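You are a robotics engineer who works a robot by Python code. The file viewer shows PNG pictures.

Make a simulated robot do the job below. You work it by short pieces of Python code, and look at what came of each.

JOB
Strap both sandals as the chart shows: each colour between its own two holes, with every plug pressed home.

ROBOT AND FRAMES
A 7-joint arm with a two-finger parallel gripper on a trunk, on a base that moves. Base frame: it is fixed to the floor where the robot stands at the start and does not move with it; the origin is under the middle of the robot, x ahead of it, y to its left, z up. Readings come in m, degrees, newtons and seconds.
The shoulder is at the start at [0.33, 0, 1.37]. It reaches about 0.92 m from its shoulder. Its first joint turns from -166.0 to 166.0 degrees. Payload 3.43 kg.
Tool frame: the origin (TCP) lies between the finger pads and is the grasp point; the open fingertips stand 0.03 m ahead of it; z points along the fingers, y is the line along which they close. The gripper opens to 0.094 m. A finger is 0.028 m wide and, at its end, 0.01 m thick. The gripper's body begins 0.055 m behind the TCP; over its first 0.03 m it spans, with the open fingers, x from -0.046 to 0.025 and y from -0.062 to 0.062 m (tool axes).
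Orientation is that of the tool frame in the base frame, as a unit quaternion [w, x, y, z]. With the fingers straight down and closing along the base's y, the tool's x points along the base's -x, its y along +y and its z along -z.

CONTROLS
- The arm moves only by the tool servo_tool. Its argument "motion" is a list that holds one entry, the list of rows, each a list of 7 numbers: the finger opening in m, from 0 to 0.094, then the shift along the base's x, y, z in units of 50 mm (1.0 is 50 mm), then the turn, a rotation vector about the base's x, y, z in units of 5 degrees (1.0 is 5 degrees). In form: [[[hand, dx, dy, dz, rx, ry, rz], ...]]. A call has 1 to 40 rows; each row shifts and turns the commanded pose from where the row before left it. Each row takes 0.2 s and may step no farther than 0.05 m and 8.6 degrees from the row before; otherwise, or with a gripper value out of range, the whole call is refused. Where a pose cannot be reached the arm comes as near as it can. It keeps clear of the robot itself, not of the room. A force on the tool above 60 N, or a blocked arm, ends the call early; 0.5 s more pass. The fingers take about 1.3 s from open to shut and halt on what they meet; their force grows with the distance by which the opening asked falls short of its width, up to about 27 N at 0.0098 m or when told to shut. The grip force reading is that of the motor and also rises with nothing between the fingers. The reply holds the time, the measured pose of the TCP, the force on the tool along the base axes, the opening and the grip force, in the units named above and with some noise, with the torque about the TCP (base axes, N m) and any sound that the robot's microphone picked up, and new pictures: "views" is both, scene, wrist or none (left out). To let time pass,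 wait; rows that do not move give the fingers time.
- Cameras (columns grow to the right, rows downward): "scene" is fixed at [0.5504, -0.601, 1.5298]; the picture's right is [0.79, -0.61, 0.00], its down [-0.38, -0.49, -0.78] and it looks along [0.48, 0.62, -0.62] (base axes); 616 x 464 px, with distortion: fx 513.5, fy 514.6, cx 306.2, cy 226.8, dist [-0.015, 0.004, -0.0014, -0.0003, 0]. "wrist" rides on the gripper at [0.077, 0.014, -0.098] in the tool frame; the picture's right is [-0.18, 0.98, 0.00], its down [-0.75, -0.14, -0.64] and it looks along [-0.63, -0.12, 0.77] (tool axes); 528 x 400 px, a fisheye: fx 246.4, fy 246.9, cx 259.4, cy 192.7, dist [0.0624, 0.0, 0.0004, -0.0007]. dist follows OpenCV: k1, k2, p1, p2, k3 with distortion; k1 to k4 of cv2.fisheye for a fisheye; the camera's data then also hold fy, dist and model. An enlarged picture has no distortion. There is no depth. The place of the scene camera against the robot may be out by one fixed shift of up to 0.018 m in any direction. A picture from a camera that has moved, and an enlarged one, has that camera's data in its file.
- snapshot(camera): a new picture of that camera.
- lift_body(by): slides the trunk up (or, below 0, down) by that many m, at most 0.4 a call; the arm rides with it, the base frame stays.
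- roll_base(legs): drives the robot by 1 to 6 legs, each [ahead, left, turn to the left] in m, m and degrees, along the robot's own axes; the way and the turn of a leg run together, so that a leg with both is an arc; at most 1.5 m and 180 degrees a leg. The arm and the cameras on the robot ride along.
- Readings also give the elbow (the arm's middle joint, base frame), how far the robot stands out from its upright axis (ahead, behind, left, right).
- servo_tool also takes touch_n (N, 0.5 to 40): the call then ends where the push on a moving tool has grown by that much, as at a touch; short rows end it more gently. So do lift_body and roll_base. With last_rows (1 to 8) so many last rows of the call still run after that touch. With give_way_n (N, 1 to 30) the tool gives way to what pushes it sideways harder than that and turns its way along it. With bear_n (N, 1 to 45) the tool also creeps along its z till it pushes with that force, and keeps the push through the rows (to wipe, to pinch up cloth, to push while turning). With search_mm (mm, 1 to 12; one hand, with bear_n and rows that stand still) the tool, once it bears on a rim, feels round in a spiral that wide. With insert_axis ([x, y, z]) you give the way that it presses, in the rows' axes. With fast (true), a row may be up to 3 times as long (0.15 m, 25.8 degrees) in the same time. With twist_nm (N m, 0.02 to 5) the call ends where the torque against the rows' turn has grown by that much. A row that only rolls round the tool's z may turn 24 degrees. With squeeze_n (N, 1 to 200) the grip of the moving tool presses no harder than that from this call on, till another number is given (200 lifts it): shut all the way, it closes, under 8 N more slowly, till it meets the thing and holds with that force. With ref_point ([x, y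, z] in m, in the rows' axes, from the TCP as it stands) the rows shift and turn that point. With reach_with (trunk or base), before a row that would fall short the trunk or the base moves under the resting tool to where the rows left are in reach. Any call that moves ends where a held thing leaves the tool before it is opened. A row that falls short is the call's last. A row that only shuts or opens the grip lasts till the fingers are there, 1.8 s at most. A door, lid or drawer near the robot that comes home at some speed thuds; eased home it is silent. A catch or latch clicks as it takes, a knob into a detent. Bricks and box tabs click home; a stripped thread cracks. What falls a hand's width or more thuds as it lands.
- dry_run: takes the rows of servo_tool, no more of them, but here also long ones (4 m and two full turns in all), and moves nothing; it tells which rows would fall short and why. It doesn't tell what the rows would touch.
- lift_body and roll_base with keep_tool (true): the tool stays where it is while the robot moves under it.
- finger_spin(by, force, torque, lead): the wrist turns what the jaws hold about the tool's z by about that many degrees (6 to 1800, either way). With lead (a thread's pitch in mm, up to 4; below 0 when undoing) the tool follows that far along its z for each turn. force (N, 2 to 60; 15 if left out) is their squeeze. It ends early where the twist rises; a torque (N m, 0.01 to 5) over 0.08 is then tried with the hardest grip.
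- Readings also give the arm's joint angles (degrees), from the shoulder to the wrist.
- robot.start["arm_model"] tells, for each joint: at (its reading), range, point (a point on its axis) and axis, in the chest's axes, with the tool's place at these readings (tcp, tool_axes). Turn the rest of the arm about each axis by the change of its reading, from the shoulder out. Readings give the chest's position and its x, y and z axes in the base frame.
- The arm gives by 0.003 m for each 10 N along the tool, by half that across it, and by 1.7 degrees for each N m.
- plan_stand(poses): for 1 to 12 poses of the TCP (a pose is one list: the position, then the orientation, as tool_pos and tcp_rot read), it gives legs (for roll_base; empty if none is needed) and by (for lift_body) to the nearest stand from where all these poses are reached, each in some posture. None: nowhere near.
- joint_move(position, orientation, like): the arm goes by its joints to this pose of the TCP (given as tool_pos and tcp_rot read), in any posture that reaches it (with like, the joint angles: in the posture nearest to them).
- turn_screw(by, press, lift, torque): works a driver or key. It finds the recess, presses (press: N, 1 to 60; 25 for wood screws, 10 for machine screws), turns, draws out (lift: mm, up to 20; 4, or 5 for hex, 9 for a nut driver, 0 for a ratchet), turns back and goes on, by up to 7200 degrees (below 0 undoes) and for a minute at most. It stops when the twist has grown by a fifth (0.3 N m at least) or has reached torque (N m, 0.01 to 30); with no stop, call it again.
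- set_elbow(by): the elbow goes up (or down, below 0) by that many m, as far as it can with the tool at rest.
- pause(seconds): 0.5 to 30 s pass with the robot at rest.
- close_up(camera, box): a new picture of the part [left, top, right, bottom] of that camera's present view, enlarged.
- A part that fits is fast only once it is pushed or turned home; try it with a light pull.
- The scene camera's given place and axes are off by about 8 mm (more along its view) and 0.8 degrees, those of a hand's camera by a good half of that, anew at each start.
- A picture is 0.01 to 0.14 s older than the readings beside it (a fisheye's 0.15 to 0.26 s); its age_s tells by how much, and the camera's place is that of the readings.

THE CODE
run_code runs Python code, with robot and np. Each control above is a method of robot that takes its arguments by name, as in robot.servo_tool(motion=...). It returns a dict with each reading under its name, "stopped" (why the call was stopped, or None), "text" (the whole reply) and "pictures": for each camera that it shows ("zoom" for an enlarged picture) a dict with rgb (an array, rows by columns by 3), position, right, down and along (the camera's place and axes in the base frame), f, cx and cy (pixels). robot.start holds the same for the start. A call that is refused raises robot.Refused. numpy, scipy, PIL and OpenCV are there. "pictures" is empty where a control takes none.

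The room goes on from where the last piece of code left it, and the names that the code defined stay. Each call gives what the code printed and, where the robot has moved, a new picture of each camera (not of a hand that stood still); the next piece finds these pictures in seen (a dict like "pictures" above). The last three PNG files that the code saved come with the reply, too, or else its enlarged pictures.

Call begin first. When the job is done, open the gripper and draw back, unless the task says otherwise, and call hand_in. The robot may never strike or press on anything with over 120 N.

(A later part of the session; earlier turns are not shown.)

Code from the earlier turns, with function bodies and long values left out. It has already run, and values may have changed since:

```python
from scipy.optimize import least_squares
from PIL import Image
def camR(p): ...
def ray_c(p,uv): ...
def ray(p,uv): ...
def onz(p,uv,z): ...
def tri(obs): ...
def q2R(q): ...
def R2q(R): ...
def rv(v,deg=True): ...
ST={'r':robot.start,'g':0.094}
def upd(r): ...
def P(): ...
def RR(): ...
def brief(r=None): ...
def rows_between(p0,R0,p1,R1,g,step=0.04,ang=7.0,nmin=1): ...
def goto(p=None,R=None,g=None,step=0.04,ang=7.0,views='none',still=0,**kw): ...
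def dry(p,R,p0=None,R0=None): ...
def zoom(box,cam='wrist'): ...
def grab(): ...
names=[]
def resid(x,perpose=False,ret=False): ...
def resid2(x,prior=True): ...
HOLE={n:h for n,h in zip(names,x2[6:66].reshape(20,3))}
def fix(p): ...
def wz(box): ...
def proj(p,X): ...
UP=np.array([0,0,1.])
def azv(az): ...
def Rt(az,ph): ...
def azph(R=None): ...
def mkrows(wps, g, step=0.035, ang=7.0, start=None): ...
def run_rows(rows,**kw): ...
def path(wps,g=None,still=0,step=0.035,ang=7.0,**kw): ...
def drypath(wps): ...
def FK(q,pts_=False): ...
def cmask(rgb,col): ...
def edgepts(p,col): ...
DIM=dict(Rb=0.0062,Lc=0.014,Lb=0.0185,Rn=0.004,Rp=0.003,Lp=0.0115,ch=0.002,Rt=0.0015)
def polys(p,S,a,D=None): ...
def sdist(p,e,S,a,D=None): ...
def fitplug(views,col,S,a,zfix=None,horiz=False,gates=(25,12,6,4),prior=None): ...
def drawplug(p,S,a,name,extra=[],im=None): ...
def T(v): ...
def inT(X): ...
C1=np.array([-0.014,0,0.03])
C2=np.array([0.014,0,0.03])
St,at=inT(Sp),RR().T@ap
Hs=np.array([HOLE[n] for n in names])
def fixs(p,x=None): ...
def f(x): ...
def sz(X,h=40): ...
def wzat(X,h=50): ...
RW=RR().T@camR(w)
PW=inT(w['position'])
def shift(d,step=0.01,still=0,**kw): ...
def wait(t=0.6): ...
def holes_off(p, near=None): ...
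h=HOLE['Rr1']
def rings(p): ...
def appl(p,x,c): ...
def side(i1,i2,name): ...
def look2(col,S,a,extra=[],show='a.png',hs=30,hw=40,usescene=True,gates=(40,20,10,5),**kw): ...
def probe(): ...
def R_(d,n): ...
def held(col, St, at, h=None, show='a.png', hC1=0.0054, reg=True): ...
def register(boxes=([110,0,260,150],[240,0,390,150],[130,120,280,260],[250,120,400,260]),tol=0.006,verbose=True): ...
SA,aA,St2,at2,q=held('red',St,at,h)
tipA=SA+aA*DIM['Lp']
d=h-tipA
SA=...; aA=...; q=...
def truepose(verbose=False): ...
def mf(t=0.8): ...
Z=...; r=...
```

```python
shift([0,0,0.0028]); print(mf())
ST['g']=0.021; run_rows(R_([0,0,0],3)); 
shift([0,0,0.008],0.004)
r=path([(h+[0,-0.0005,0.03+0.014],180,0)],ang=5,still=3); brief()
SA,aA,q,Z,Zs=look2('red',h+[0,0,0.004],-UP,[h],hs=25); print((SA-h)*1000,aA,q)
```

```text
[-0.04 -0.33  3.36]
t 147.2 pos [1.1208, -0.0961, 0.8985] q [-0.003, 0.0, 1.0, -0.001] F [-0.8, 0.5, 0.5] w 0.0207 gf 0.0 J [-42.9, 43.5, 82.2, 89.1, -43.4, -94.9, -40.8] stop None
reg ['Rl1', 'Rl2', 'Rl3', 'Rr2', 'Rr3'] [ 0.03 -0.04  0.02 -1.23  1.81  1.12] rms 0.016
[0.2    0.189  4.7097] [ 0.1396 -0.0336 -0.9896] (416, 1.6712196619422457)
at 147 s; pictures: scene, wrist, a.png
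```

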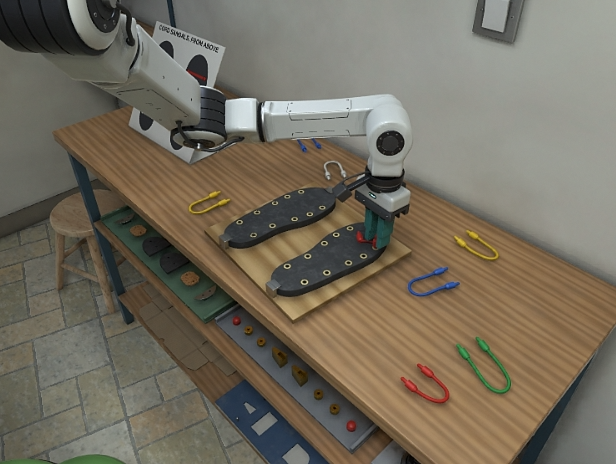

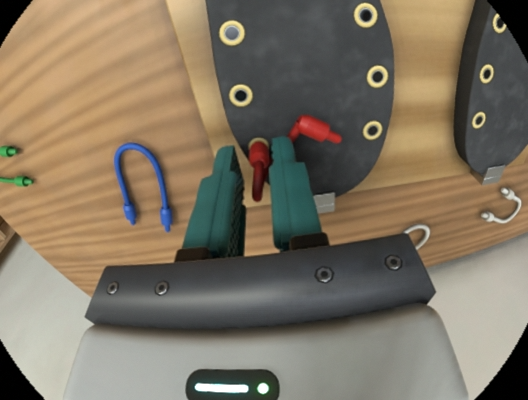

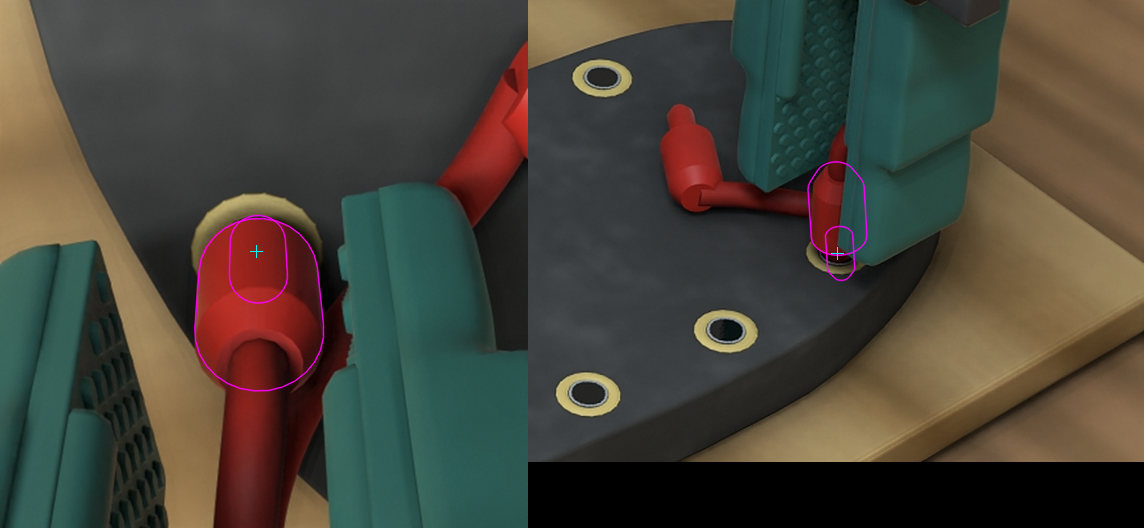

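```python
P2,R2,Z=truepose(); tgt=h+[0,-0.0005,0.03+0.0105]; d=tgt-P2; print(d*1000)
shift(d,0.003); ST['g']=0.0; run_rows(R_([0,0,0],3)); brief()
P2,R2,Z=truepose(); z0=P2[2]; print(mf(),(P2-h)*1000)
for i in range(16):
    r=shift([0,0,-0.001]); F=mf(0.6)
    P2,R2,Z=truepose()
    print(i,'F',F,'travel',round((z0-P2[2])*1000,2), [l for l in r['text'].split('\n') if 'sound' in l or 'heard' in l])
    if F[2]>24: break
side(Z['rgb'],sz(h,20)['rgb'],'a.png')
```

```text
[-0.8965 -0.4057 -4.9651]
t 149.1 pos [1.1212, -0.096, 0.8924] q [-0.003, 0.0, 1.0, 0.002] F [1.3, 2.6, -0.7] w 0.0106 gf 26.6 J [-43.0, 43.0, 82.6, 88.8, -42.8, -94.5, -40.8] stop None
[ 1.06  2.43 -0.12] [-0.1898  0.0834 39.6077]
0 F [-0.31  0.83  1.05] travel -0.11 []
1 F [-0.8   0.51  3.58] travel -0.12 []
2 F [-1.41  0.31  6.49] travel -0.08 []
3 F [-1.4   0.9   8.49] travel -0.04 []
4 F [-1.26  0.77 10.86] travel 0.19 []
5 F [-1.66  0.78 12.14] travel 0.82 []
6 F [-1.16  0.55  9.12] travel 2.51 []
!! heard: snap
7 F [-0.17  1.56  8.72] travel 3.81 ['heard: snap']
8 F [0.2  1.52 8.85] travel 4.68 []
9 F [-0.42  2.47 10.55] travel 4.74 []
10 F [-0.75  2.29 15.44] travel 4.79 []
11 F [-0.57  2.54 15.45] travel 4.8 []
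12 F [-1.15  2.65 17.86] travel 4.91 []
13 F [-1.48  3.18 18.89] travel 5.23 []
14 F [-2.82  3.21 21.66] travel 5.32 []
15 F [-0.1   2.51 24.  ] travel 5.45 []
at 167 s; pictures: scene, wrist, a.png
```

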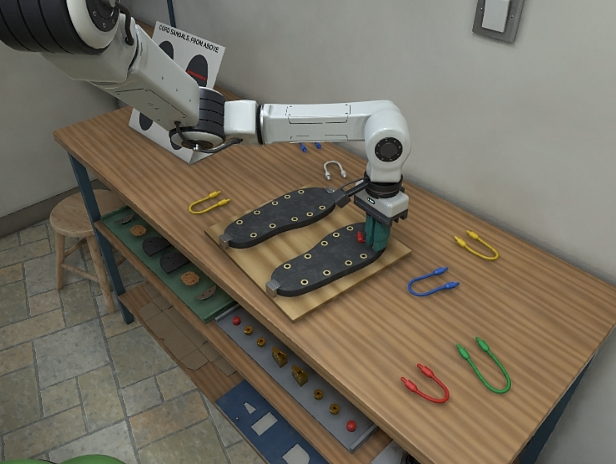

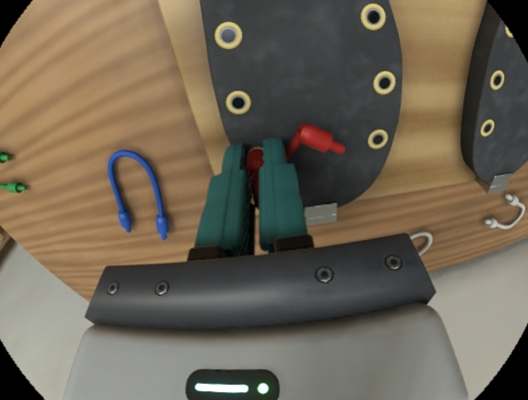

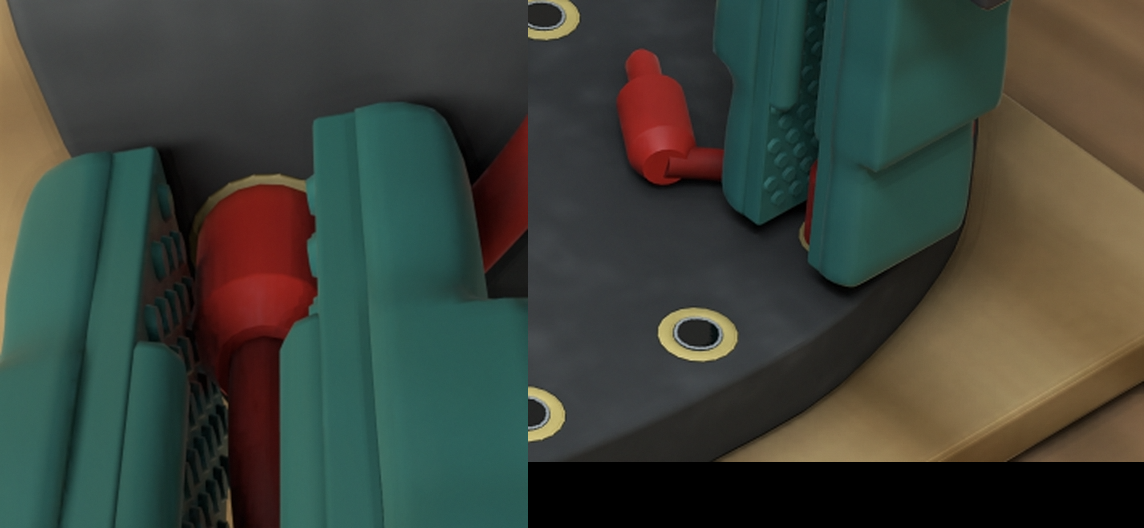

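```python
shift([0,0,0.007],0.003); print(mf())
ST['g']=0.021; run_rows(R_([0,0,0],3)); shift([0,0,0.06],0.015); 
path([(P()+[0,0.03,0.0],180,0)],g=0.05,still=4); wait(0.5)
SB,aB,q,Z,Zs=look2('red',[1.115,-0.043,0.8593],azv(60),[h],hs=35,hw=55,zfix=0.8593,horiz=True); print(SB,aB,q,np.degrees(np.arctan2(aB[1],aB[0])))
```

```text
[0.37 3.82 7.  ]
reg ['Rl1', 'Rl2', 'Rl3', 'Rr2', 'Rr3'] [ 0.03 -0.02 -0.02 -1.15  0.42 -0.04] rms 0.012
[ 1.1156 -0.0499  0.8593] [0.6143 0.789  0.001 ] (489, 1.2996916847160371) 52.0961964649063
at 173 s; pictures: scene, wrist, a.png
```

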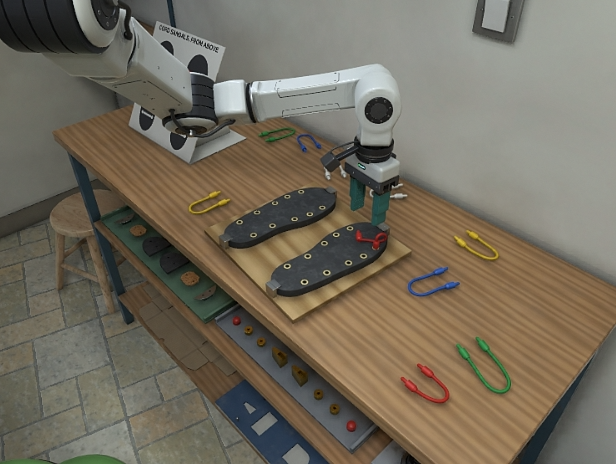

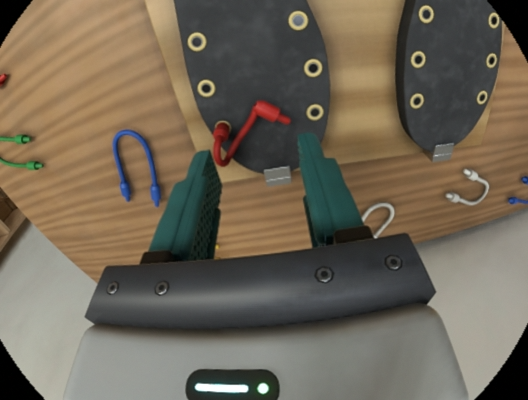

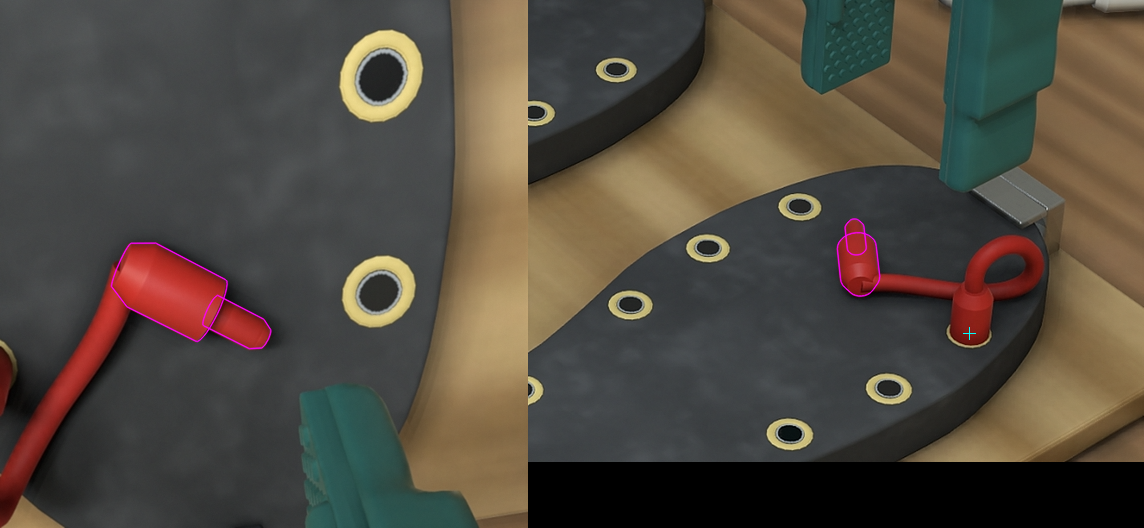

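```python
ZS=0.8533
def pick_pose(S,az,zsurf,clear,sC1=-0.008,ph=65,a=None):
    a=azv(az) if a is None else a
    c1=np.array(S)+a*sC1; c1[2]=zsurf+clear
    return c1-Rt(az,ph)@(C1+[0,0.0005,0])
pB=pick_pose(SB,48,ZS,0.03,a=aB)
wps=[([1.1,-0.08,0.99],150,0),([1.08,-0.08,0.99],48,10),(pB+[0,0,0.05],48,65),(pB,48,65)]
drypath(wps)
r=path(wps,g=0.022,still=2); brief()
SB,aB,q,Z,Zs=look2('red',SB,aB,[h],hs=45,hw=55,zfix=0.8593,horiz=True,usescene=False); print(SB,aB,q)
```

```text
16 every row is in reach
t 179.1 pos [1.0947, -0.0718, 0.9071] q [-0.218, 0.77, 0.345, 0.491] F [-1.0, -0.6, -0.7] w 0.0215 gf 0.2 J [-8.1, 71.0, 129.2, 91.7, -32.7, -111.4, 28.2] stop None
reg ['Ll2', 'Ll3', 'Lr1', 'Lr2'] [ 0.03 -0.11  0.05  0.16  2.36  2.03] rms 0.021
[ 1.1154 -0.0498  0.8593] [0.6178 0.7863 0.0024] (237, 0.7802644015334241)
at 179 s; pictures: scene, wrist, a.png
```

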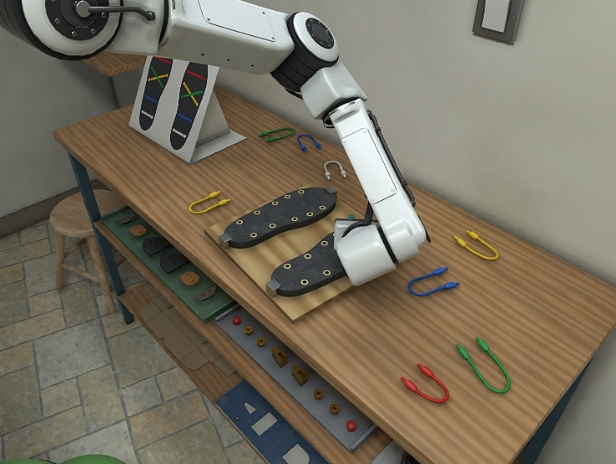

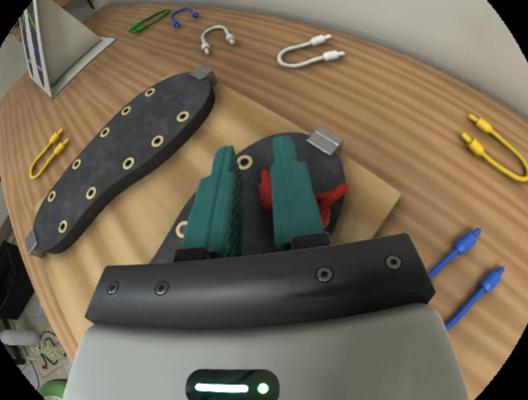

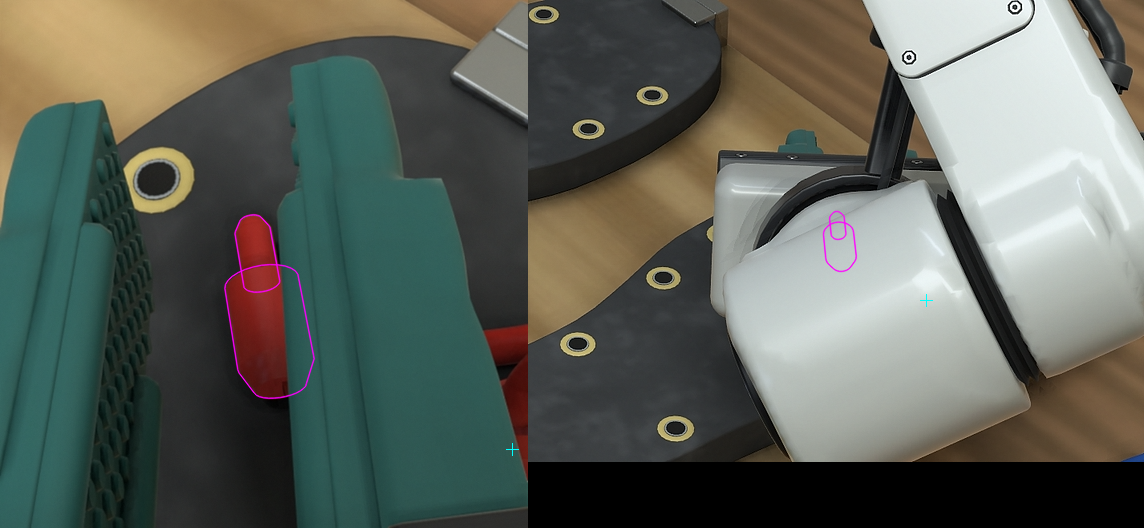

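```python
P2,R2,Z=truepose(); d=pick_pose(SB,48,ZS,0.008,a=aB)-P2; print(d*1000)
shift([d[0],d[1],0]); r=shift([0,0,d[2]],0.004,touch_n=3); wait(0.5)
P2,R2,Z=truepose(True); d=pick_pose(SB,48,ZS,0.008,a=aB)-P2; print(d*1000)
shift([d[0],d[1],-0.001]); r=shift([0,0,-0.012],0.001,touch_n=2.5); print(mf())
P2,R2,Z=truepose(True); print('C1',(P2+R2@C1)[2]-ZS)
SB2,aB2,q,Z,Zs=look2('red',SB,aB,[h],hs=45,hw=55,zfix=0.8593,horiz=True,usescene=False); print(SB2,aB2,q,R2.T@(SB2-P2))
```

```text
[  0.0274   0.0204 -21.7034]
reg ['Ll1', 'Ll2', 'Ll3', 'Lr1', 'Lr2', 'Rl3'] [-0.02 -0.09 -0.06 -0.1   1.41  1.52] rms 0.025
[-1.3045  1.3842 -0.1218]
STOPPED stopped in row 8: the force on the tool changed by as much as was asked; the commanded pose now lies on the row's line, as far along as the tool got
[-0.78  0.41  2.56]
reg ['Ll1', 'Ll2', 'Ll3', 'Lr1', 'Lr2', 'Lr3', 'Rl3'] [-0.    0.01  0.08  0.53  2.93  0.56] rms 0.025
C1 0.0019420907465904635
reg ['Ll1', 'Ll2', 'Ll3', 'Lr1', 'Lr2', 'Lr3', 'Rl3'] [-0.01  0.03  0.09  0.56  2.9   0.59] rms 0.026
[ 1.1174 -0.0473  0.8593] [0.6304 0.7763 0.0038] (237, 2.49910374792061) [-0.0057 -0.0001  0.0383]
at 185 s; pictures: scene, wrist, a.png
```

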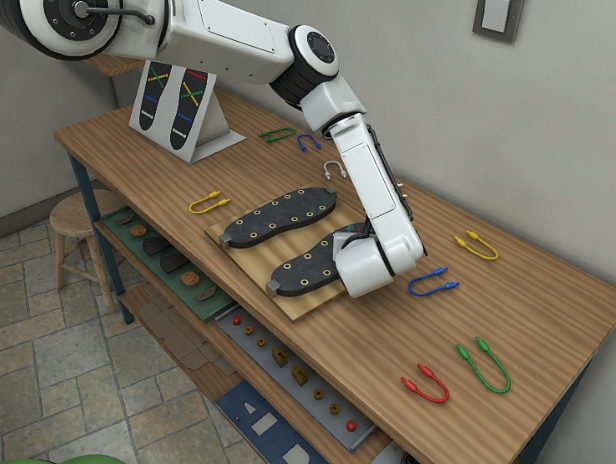

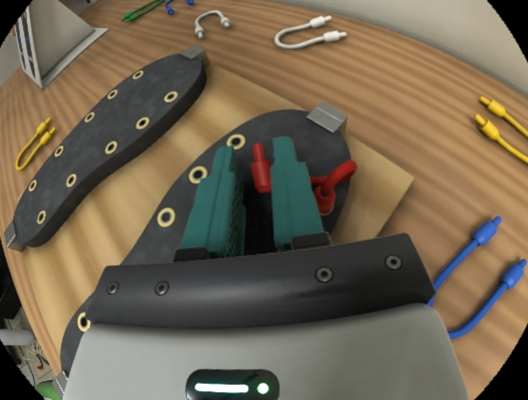

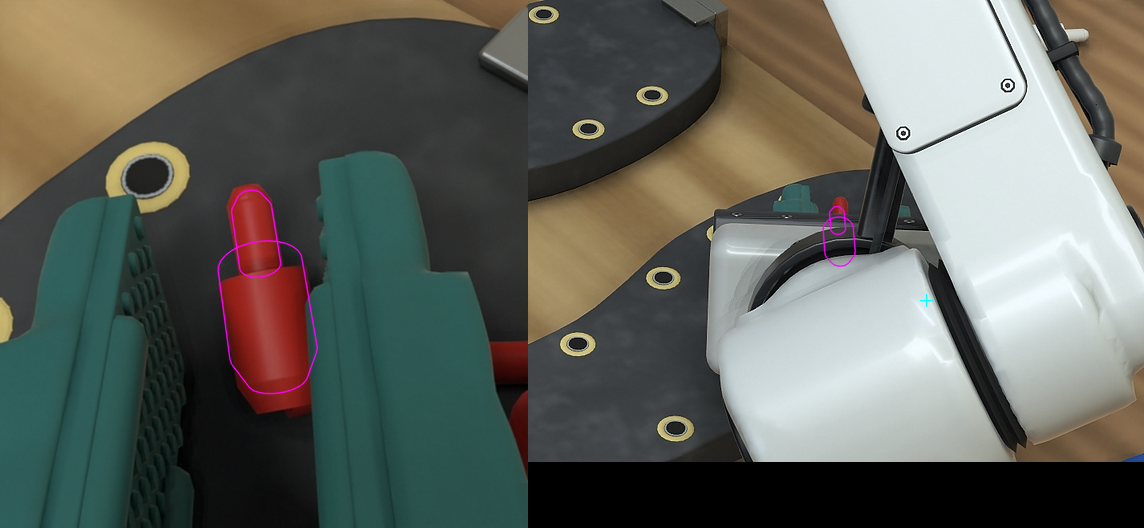

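```python
shift([0,0,0.012],0.003); shift([0,0,0.04],0.015)
r=path([([1.115,-0.05,0.96],52,25),([1.117,-0.048,0.925],52,0)],g=0.03,still=3); brief()
SB,aB,q,Z,Zs=look2('red',SB,aB,[h],hs=35,hw=55,zfix=0.8593,horiz=True); print(SB,aB,q,np.degrees(np.arctan2(aB[1],aB[0])))
```

```text
t 190.0 pos [1.1153, -0.0472, 0.9248] q [0.001, 0.899, 0.438, 0.003] F [-0.3, -0.3, 0.1] w 0.0295 gf 0.1 J [-43.6, 73.8, 111.6, 92.1, -71.6, -69.8, 73.2] stop None
reg ['Lr1', 'Lr2', 'Rl1', 'Rl2', 'Rl3', 'Rl4', 'Rl5', 'Rr3'] [ 0.04  0.02 -0.06  0.49 -0.11  0.41] rms 0.023
[ 1.1147 -0.0501  0.8593] [ 0.5933  0.805  -0.0033] (510, 1.2057861236900902) 53.60619459625979
at 190 s; pictures: scene, wrist, a.png
```

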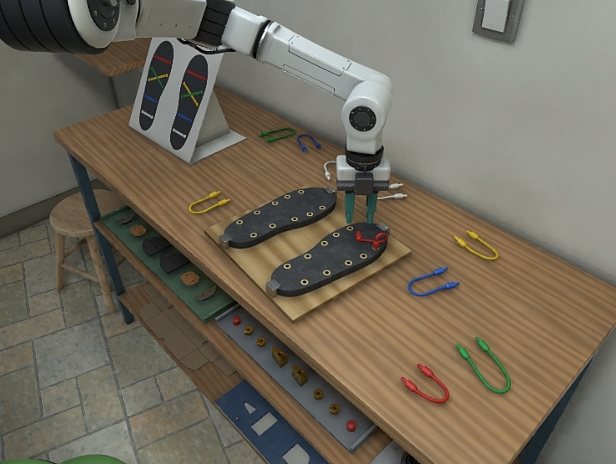

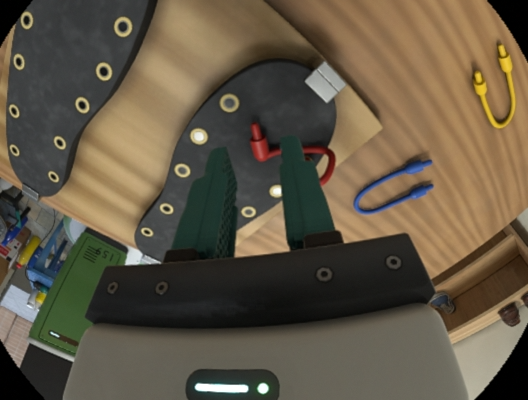

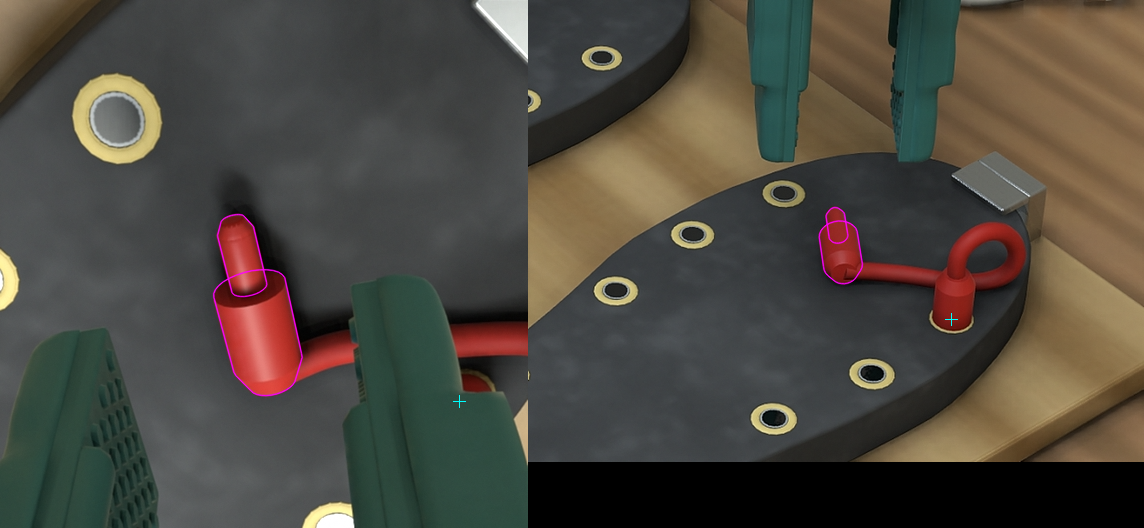

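```python
def gotrue(tgt,step=0.01,**kw):
    P2,R2,Z=truepose(); d=np.array(tgt)-P2; return shift(d,step,**kw)
azB=np.degrees(np.arctan2(aB[1],aB[0]))
tg=SB+aB*0.003; tg[2]=ZS+0.03+0.0012
path([(P(),azB,0)],g=0.022,still=2)
gotrue(tg+[0,0,0.014]); wait(0.5); gotrue(tg,0.002,touch_n=3)
ST['g']=0; run_rows(R_([0,0,0],3)); brief()
hA=HOLE['Rr1']
def tcp_for_neck(neck,az,zaxis): 
    p=np.array([neck[0],neck[1],0])+azv(az)*0.021; p[2]=zaxis-0.0048+0.03; return p
shift([0,0,0.018],0.005)
r=path([(tcp_for_neck(hA+[0,0.06,0],90,ZS+0.028),90,0),(tcp_for_neck(hA+[0,0.088,0],90,ZS+0.022),90,0)],step=0.008,ang=5,still=2); print(mf())
Image.fromarray(sz([1.12,-0.05,0.87],35)['rgb']).save('a.png')
r=path([(tcp_for_neck(hA+[0,0.06,0],90,ZS+0.010),90,0)],step=0.006,still=2); print(mf())
Image.fromarray(sz([1.12,-0.05,0.87],35)['rgb']).save('b.png')
```

```text
t 195.6 pos [1.117, -0.0472, 0.8834] q [-0.001, 0.893, 0.449, -0.003] F [-0.2, 0.7, -0.2] w 0.0109 gf 27.3 J [-42.4, 70.0, 113.4, 86.6, -70.0, -67.1, 74.2] stop None
[ 0.17 -0.46 -0.13]
[ 0.14  0.16 -0.13]
at 203 s; pictures: scene, wrist, a.png, b.png
```

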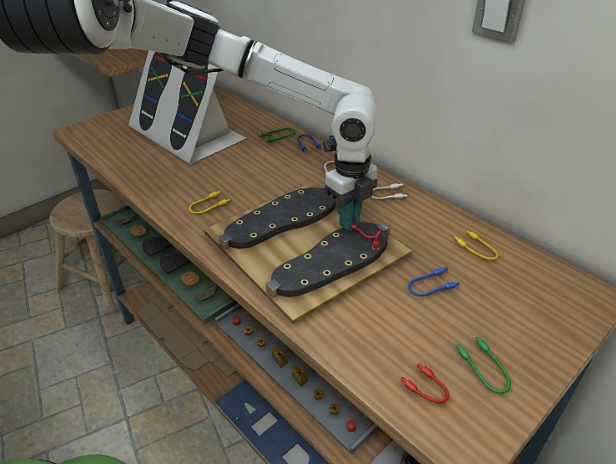

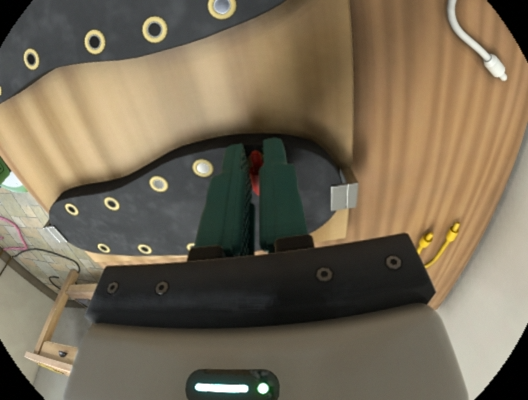

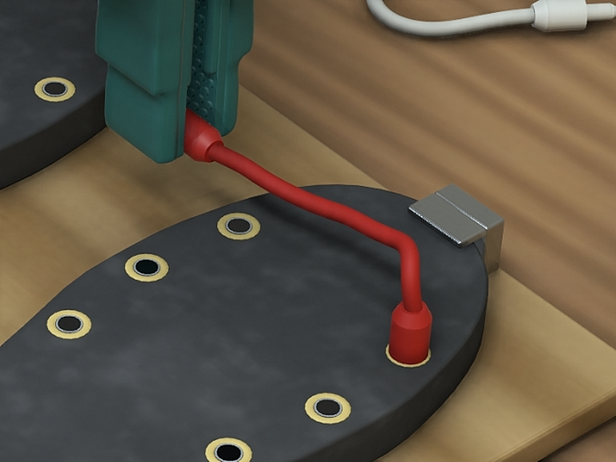

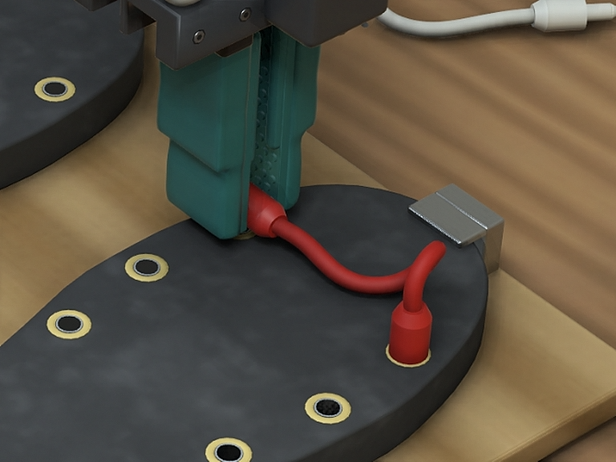

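```python
shift([0,-0.004,0]); shift([0,0,-0.008],0.001,touch_n=2.5); shift([0,0,0.0005])
ST['g']=0.022; run_rows(R_([0,0,0],3)); shift([0,0,0.03],0.008); wait(0.5)
SB,aB,q,Z,Zs=look2('red',hA+[0,0.074,0.006],azv(90),[h],hs=35,hw=55,zfix=0.8593,horiz=True); print(SB,aB,q,np.degrees(np.arctan2(aB[1],aB[0])))
brief()
def pick_pose(S,az,zsurf,clear,sC1=-0.008,ph=65,a=None):
    a=azv(az) if a is None else a
    c1=np.array(S)+a*sC1; c1[2]=zsurf+clear
    return c1-Rt(az,ph)@(C1+[0,0.0005,0])
for ph in (45,50,55,60):
    pB=pick_pose(SB,90,ZS,0.0,-0.0105,ph)
    drypath([(pB+[0,0,0.04],90,ph),(pB,90,ph)])
```

```text
STOPPED stopped in row 6: the force on the tool changed by as much as was asked; the commanded pose now lies on the row's line, as far along as the tool got
reg ['Lr1', 'Lr2', 'Lr3', 'Rl2', 'Rl3', 'Rr4'] [ 0.05  0.07  0.02 -0.21 -0.8   0.33] rms 0.024
[ 1.1166 -0.0163  0.8593] [-0.1756  0.9844 -0.0035] (619, 0.9634107566783608) 100.1162454415179
t 208.7 pos [1.121, -0.0185, 0.915] q [0.002, 0.705, 0.709, 0.0] F [0.1, -0.1, 0.1] w 0.0218 gf 0.0 J [-48.7, 69.9, 108.7, 90.7, -68.7, -72.4, 41.1] stop None
5 every row is in reach
5 every row is in reach
5 every row is in reach
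6 every row is in reach
at 209 s; pictures: scene, wrist, a.png
```

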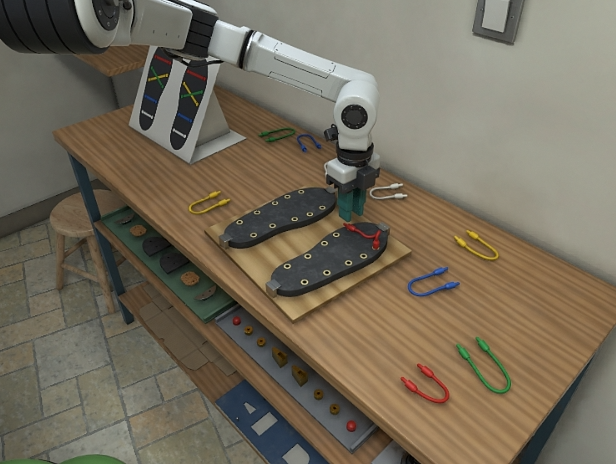

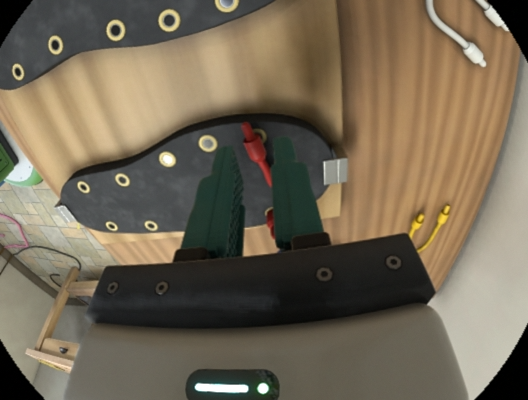

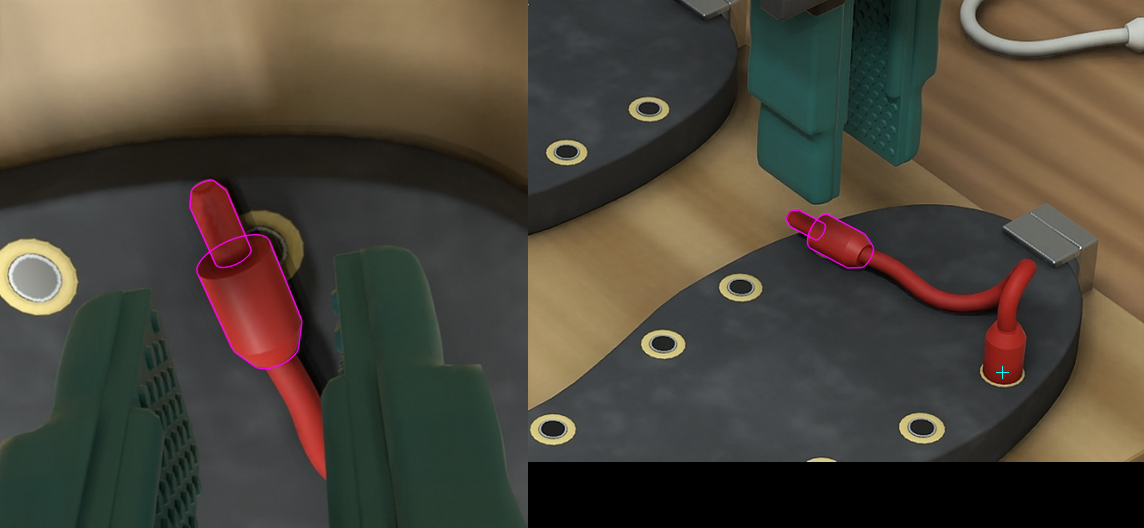

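```python
azB=98; PH=55; SC1=-0.0095
pB=pick_pose(SB,azB,ZS,0.02,SC1,PH,aB)
r=path([(pB+[0,0,0.03],azB,PH),(pB,azB,PH)],g=0.022,still=2); brief()
gotrue(pick_pose(SB,azB,ZS,0.008,SC1,PH,aB),0.004,touch_n=3); wait(0.5)
SB,aB,q,Z,Zs=look2('red',SB,aB,[],hs=35,hw=40,zfix=0.8593,horiz=True,usescene=False); print(SB,aB,q)
gotrue(pick_pose(SB,azB,ZS,0.004,SC1,PH,aB),0.002); r=shift([0,0,-0.008],0.001,touch_n=2.5); print(mf())
P2,R2,Z=truepose(True); print('C1',(P2+R2@C1)[2]-ZS)
SB2,aB2,q,Z,Zs=look2('red',SB,aB,[],hs=35,hw=40,usescene=False,zfix=0.8593,show='b.png'); print(SB2,aB2,q,R2.T@(SB2-P2),R2.T@aB2)
```

```text
t 211.1 pos [1.1188, -0.0409, 0.9026] q [-0.348, 0.583, 0.669, 0.302] F [0.8, 0.2, 0.2] w 0.0218 gf 0.1 J [-8.9, 70.9, 120.5, 61.1, -66.2, -106.2, 19.9] stop None
reg ['Ll1', 'Ll2', 'Ll3', 'Ll4', 'Ll5', 'Lr1', 'Lr2', 'Lr3', 'Lr4', 'Lr5', 'Rl3'] [-0.03  0.04  0.08 -0.47  1.69  1.79] rms 0.033
[ 1.1167 -0.0162  0.8593] [-0.171   0.9853  0.0004] (530, 1.2466178655862867)
STOPPED stopped in row 6: the force on the tool changed by as much as was asked; the commanded pose now lies on the row's line, as far along as the tool got
[-0.25  0.02  1.64]
reg ['Ll1', 'Ll2', 'Ll3', 'Ll4', 'Ll5', 'Lr1', 'Lr2', 'Lr3', 'Lr4', 'Lr5', 'Rl3'] [-0.06 -0.08  0.06  0.9  -0.4   1.77] rms 0.04
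C1 -0.0003317502110328219
reg ['Ll1', 'Ll2', 'Ll3', 'Ll4', 'Ll5', 'Lr1', 'Lr2', 'Lr3', 'Lr4', 'Lr5', 'Rl3'] [-0.05 -0.08  0.06  0.88 -0.4   1.75] rms 0.041
[ 1.1166 -0.0161  0.8593] [-0.1729  0.9849 -0.005 ] (565, 1.1456508630215017) [-0.003   0.      0.0347] [ 0.5687 -0.0394  0.8216]
at 216 s; pictures: scene, wrist, a.png, b.png
```

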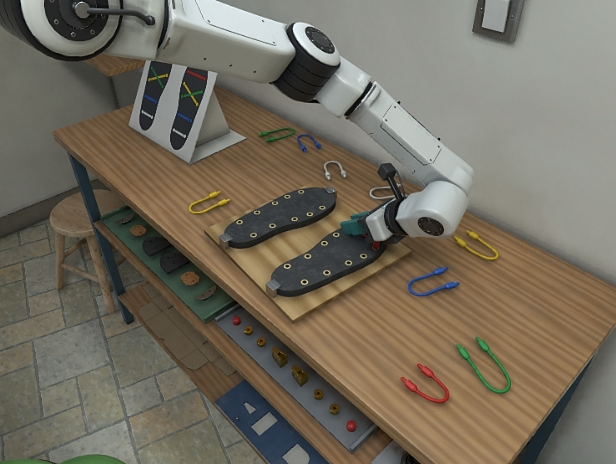

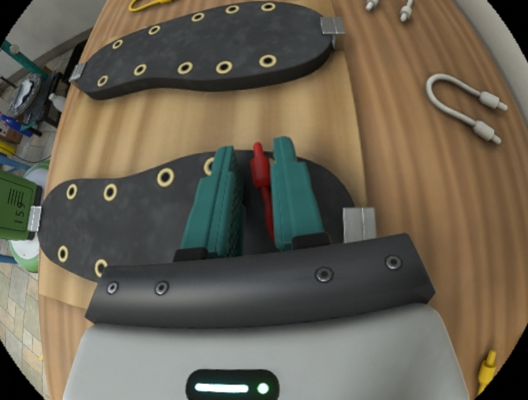

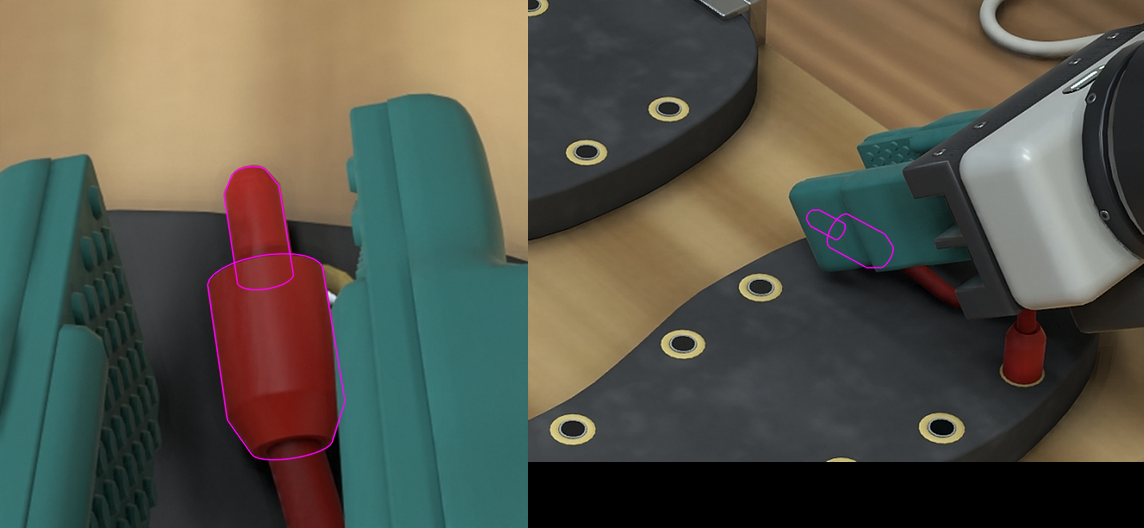

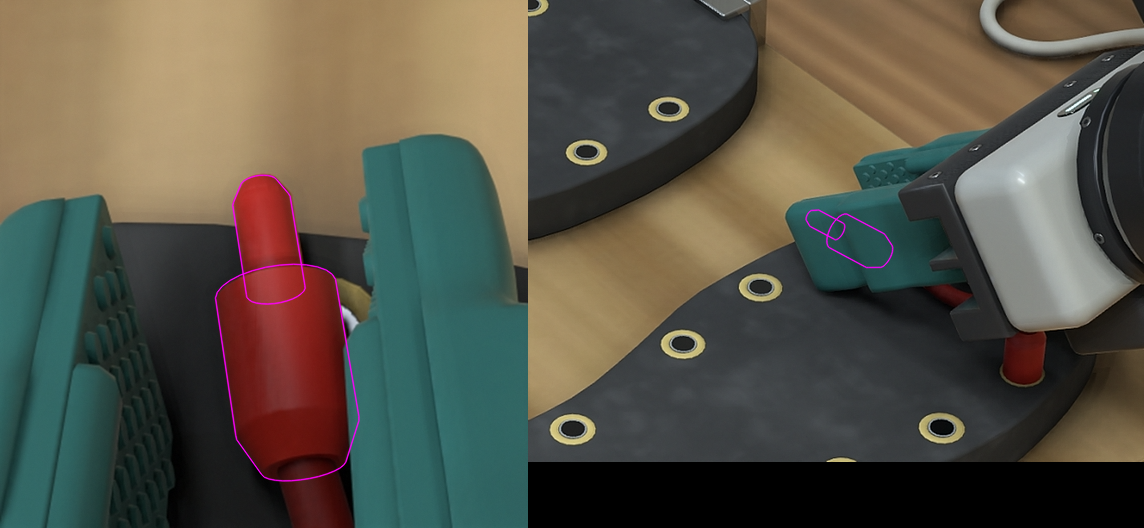

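```python
shift([0,0,0.0008]); ST['g']=0; run_rows(R_([0,0,0],3)); wait(0.5); brief()
P2,R2,Z=truepose(True)
S_,a_,q,Z,Zs=look2('red',SB2,aB2,[],usescene=False,zfix=0.8593,horiz=True,show=None)
St=R2.T@(S_-P2); at=R2.T@a_; print(St,at,q)
def plugpath(wps,step=0.008,ang=6,still=2,dry=False,**kw):
    # wps: (shoulder position, az, ph); the shoulder moves on straight lines
    az0,ph0=azph(); s0=T(St); out=[]
    for s1,az1,ph1 in wps:
        s1=np.array(s1,float); n=int(max(1,np.ceil(np.linalg.norm(s1-s0)/step),np.ceil(np.hypot(az1-az0,ph1-ph0)/ang)))
        for i in range(1,n+1):
            t=i/n; az=az0+(az1-az0)*t; ph=ph0+(ph1-ph0)*t
            out.append((s0+(s1-s0)*t-Rt(az,ph)@St,az,ph))
        s0,az0,ph0=s1,az1,ph1
    if dry:
        rows=mkrows(out,ST['g'],0.08,14)
        r=robot.dry_run(motion=[rows[:40]]); print(len(rows),r['text']); return r
    return path(out,step=0.03,ang=7.5,still=still,**kw)
h=HOLE['Rl1']; phI=-np.degrees(np.arctan2(at[0],at[2])); print(phI)
wps=[(T(St)+[0,-0.003,0.016],98,55),(h+[0,-0.012,0.024],92,0),(h+[0,-0.004,0.022],90,phI),(h+[0,0,0.018],90,phI)]
plugpath(wps,dry=True)
plugpath(wps); print(mf()); brief()
SA,aA,St2,at2,q=held('red',St,at,h); tipA=SA+aA*DIM['Lp']; print(St2,at2,(tipA-h)*1000,aA,q)
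```

```text
t 217.9 pos [1.1185, -0.0441, 0.8819] q [-0.347, 0.581, 0.669, 0.306] F [0.0, -0.4, 0.3] w 0.0108 gf 27.3 J [-7.0, 68.3, 120.2, 56.5, -64.7, -104.8, 20.9] stop None
reg ['Ll1', 'Ll2', 'Ll3', 'Ll4', 'Lr1', 'Lr2', 'Lr3', 'Lr4', 'Lr5', 'Rl3'] [-0.05 -0.01 -0.06  0.29  0.86  1.64] rms 0.031
reg ['Ll1', 'Ll2', 'Ll3', 'Ll4', 'Ll5', 'Lr1', 'Lr2', 'Lr3', 'Lr4', 'Lr5', 'Rl3'] [-0.06 -0.03 -0.06  0.3   0.84  1.69] rms 0.033
[-0.0034 -0.0013  0.0361] [ 0.5684 -0.074   0.8194] (434, 1.482386199922054)
-34.74706368956057
20 every row is in reach
[ 0.25 -0.21 -0.17]
t 223.2 pos [1.1229, 0.0044, 0.8994] q [0.212, 0.677, 0.673, -0.21] F [-0.3, -0.9, -0.4] w 0.0108 gf 26.7 J [-66.4, 56.2, 105.3, 79.2, -94.3, -61.7, 82.5] stop None
reg ['Lr1', 'Lr2', 'Rl1', 'Rl2'] [ 0.22  0.04  0.07  0.14 -0.18  0.9 ] rms 0.036
[-0.0034 -0.0013  0.0359] [ 0.5746 -0.0643  0.8159] [ 1.2059 -0.7774  6.9187] [-0.0581  0.0143 -0.9982] (490, 1.6781141192055762)
at 223 s; pictures: scene, wrist, a.png
```

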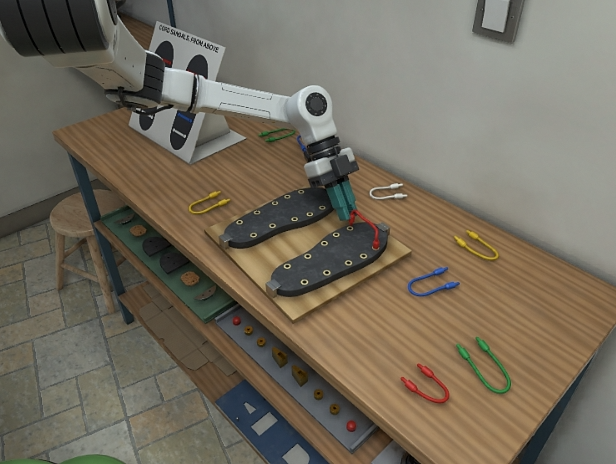

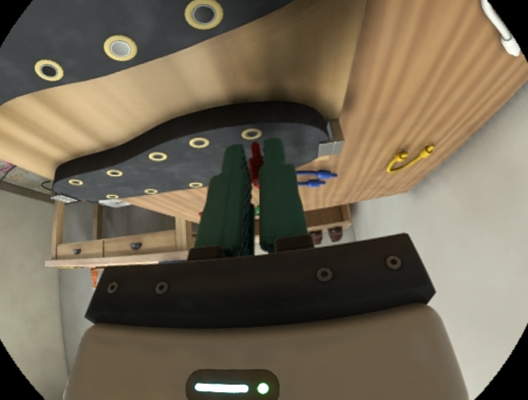

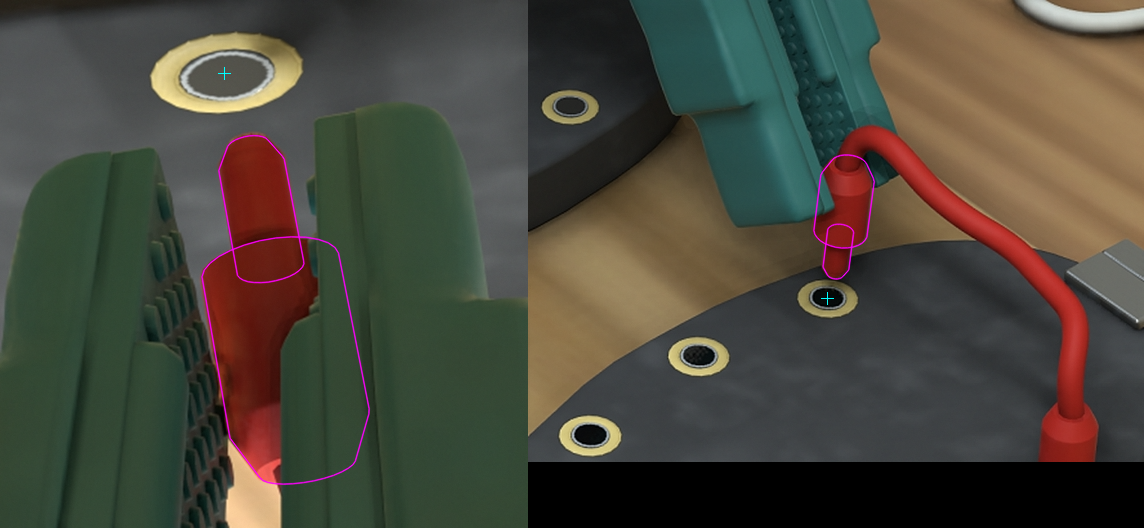

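```python
def heard(r): return [l for l in r['text'].split('\n') if 'heard' in l]
SA,aA,q,Z,Zs=look2('red',SA,aA,[h],hs=25,hw=35,gates=(12,6,4)); tipA=SA+aA*DIM['Lp']; print((tipA-h)*1000,aA,q)
d=h-tipA; p0=P(); shift([d[0],d[1],d[2]+0.002],0.003); wait(0.5)
SA,aA,q,Z,Zs=look2('red',SA+d+[0,0,0.002],aA,[h],hs=25,hw=35,gates=(15,6,4)); tipA=SA+aA*DIM['Lp']; print((tipA-h)*1000,aA,q)
d=h-tipA; P2,R2,Z=truepose(); z0=P2[2]+d[2]
shift([d[0],d[1],-0.001])
for i in range(9):
    r=shift([0,0,-0.002],0.001); F=mf(0.6); P2,R2,Z=truepose()
    print(i,'F',F,'depth',round((z0-P2[2])*1000,2),heard(r))
    if F[2]>14: break
side(Z['rgb'],sz(h,20)['rgb'],'b.png')
```

```text
reg ['Lr1', 'Lr2', 'Rl1', 'Rl2'] [ 0.2   0.05  0.04  0.11 -0.19  0.9 ] rms 0.039
[ 1.169  -0.5567  7.0606] [-0.0578  0.0032 -0.9983] (623, 1.2037998829452057)
reg ['Lr1', 'Lr2', 'Rl2'] [ 0.17  0.08 -0.06 -0.88 -0.33  1.38] rms 0.116
[-0.3522  0.2593  2.2792] [-0.0617 -0.0099 -0.998 ] (632, 1.35994239232568)
0 F [-0.35 -0.99  0.26] depth 1.27 []
1 F [-0.8  -0.87  1.62] depth 1.97 []
2 F [-0.98 -0.51  4.31] depth 3.35 []
3 F [-1.38 -0.56  4.79] depth 5.29 []
4 F [ 0.26 -1.12  6.48] depth 5.86 []
5 F [-0.3  -1.39  9.77] depth 6.91 []
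6 F [ 0.47 -1.11  8.55] depth 9.1 []
!! heard: snap
7 F [-1.76 -0.32 10.93] depth 10.36 ['heard: snap']
8 F [-2.07 -0.87 15.53] depth 10.42 []
at 237 s; pictures: scene, wrist, a.png, b.png
```

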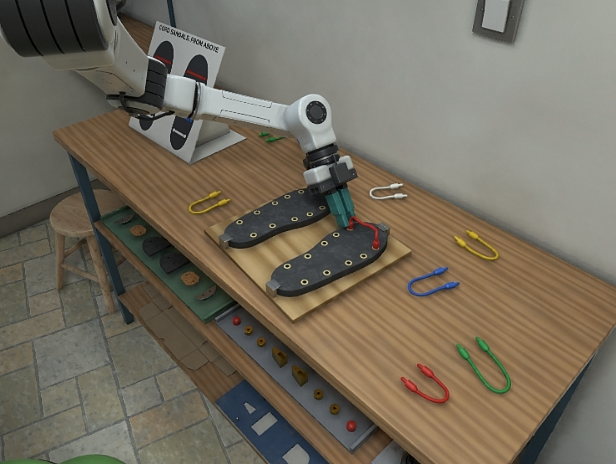

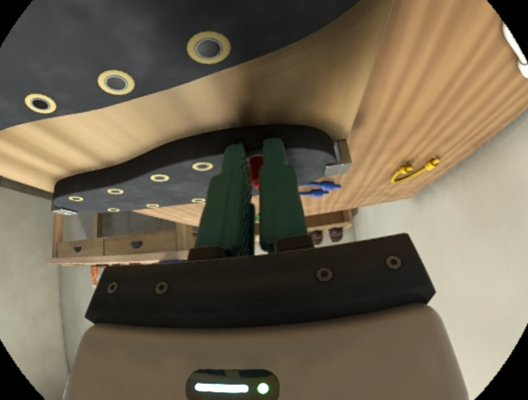

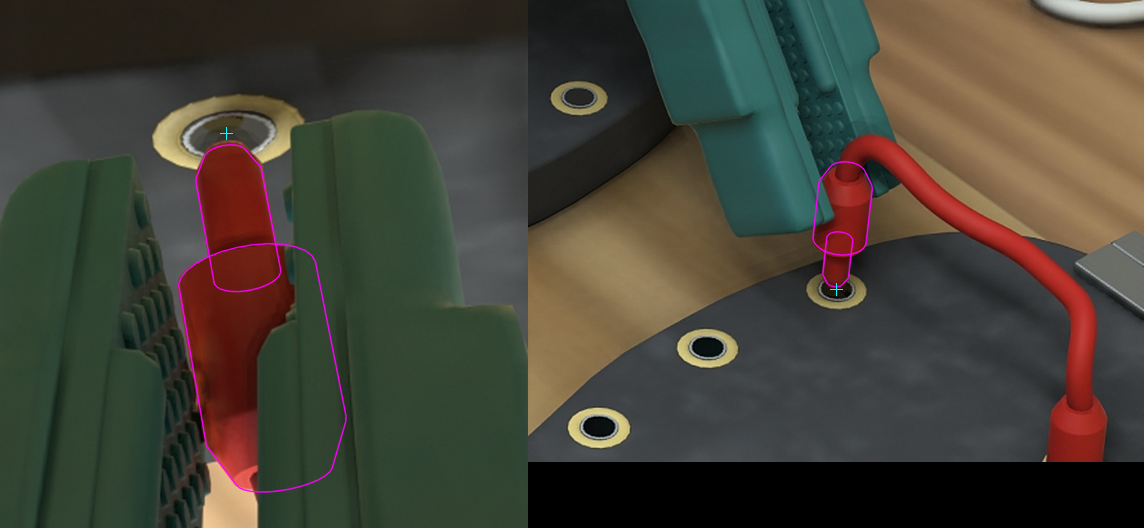

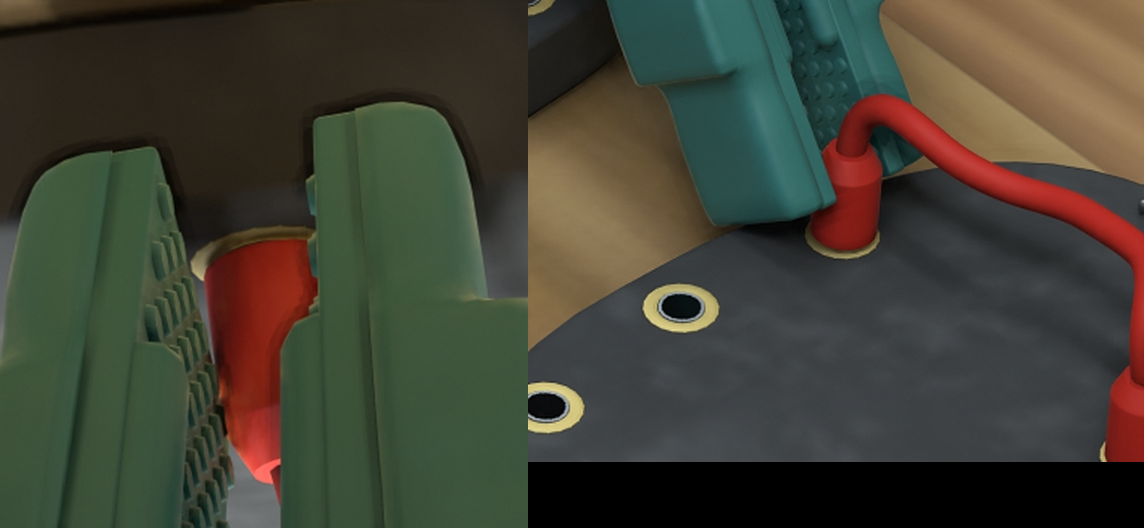

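```python
def unload():
    for i in range(4):
        F=mf(0.5)
        if F[2]<2.5: break
        shift([0,0,min(0.008,F[2]*0.0004)],0.003)
def press(h,az,tipz=0.007,fmax=20,g=0.021,rise=0.05,show='c.png',lift=0.009):
    unload(); ST['g']=g; run_rows(R_([0,0,0],3)); shift([0,0,lift],0.004)
    R0=Rt(az,0); c=h+[0,0,0.03]-R0@np.array([0,0.0003,0])
    path([(c+[0,0,tipz+0.006],az,0)],ang=5,step=0.01,still=2); wait(0.5)
    gotrue(c+[0,0,tipz],0.003,touch_n=6); ST['g']=0; run_rows(R_([0,0,0],3)); wait(0.5)
    P2,R2,Z=truepose(); z0=P2[2]; log=[]; hd=[]
    for i in range(14):
        r=shift([0,0,-0.002],0.001); hd+=heard(r); F=mf(0.5); hd+=heard(ST['r']); P2,R2,Z=truepose(); log.append((round(F[2],1),round((z0-P2[2])*1000,1)))
        if F[2]>fmax: break
    print('press w',ST['r']['gripper_width'],'(F,travel)',[(float(a),float(b)) for a,b in log],hd,'tips at',round((P2[2]-0.03-h[2])*1000,1))
    unload(); ST['g']=g; run_rows(R_([0,0,0],3)); shift([0,0,rise],0.012); wait(0.5)
    if show: side(wzat(h+[0,0,0.01],45)['rgb'],sz(h+[0,0,0.01],28)['rgb'],show)
press(h,90)
```

```text
press w 0.0108 (F,travel) [(3.8, 0.2), (8.5, 0.3), (13.7, 1.2), (16.2, 1.3), (19.9, 1.4), (19.9, 2.9), (21.6, 4.5)] [] tips at 1.4
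at 259 s; pictures: scene, wrist, c.png
```

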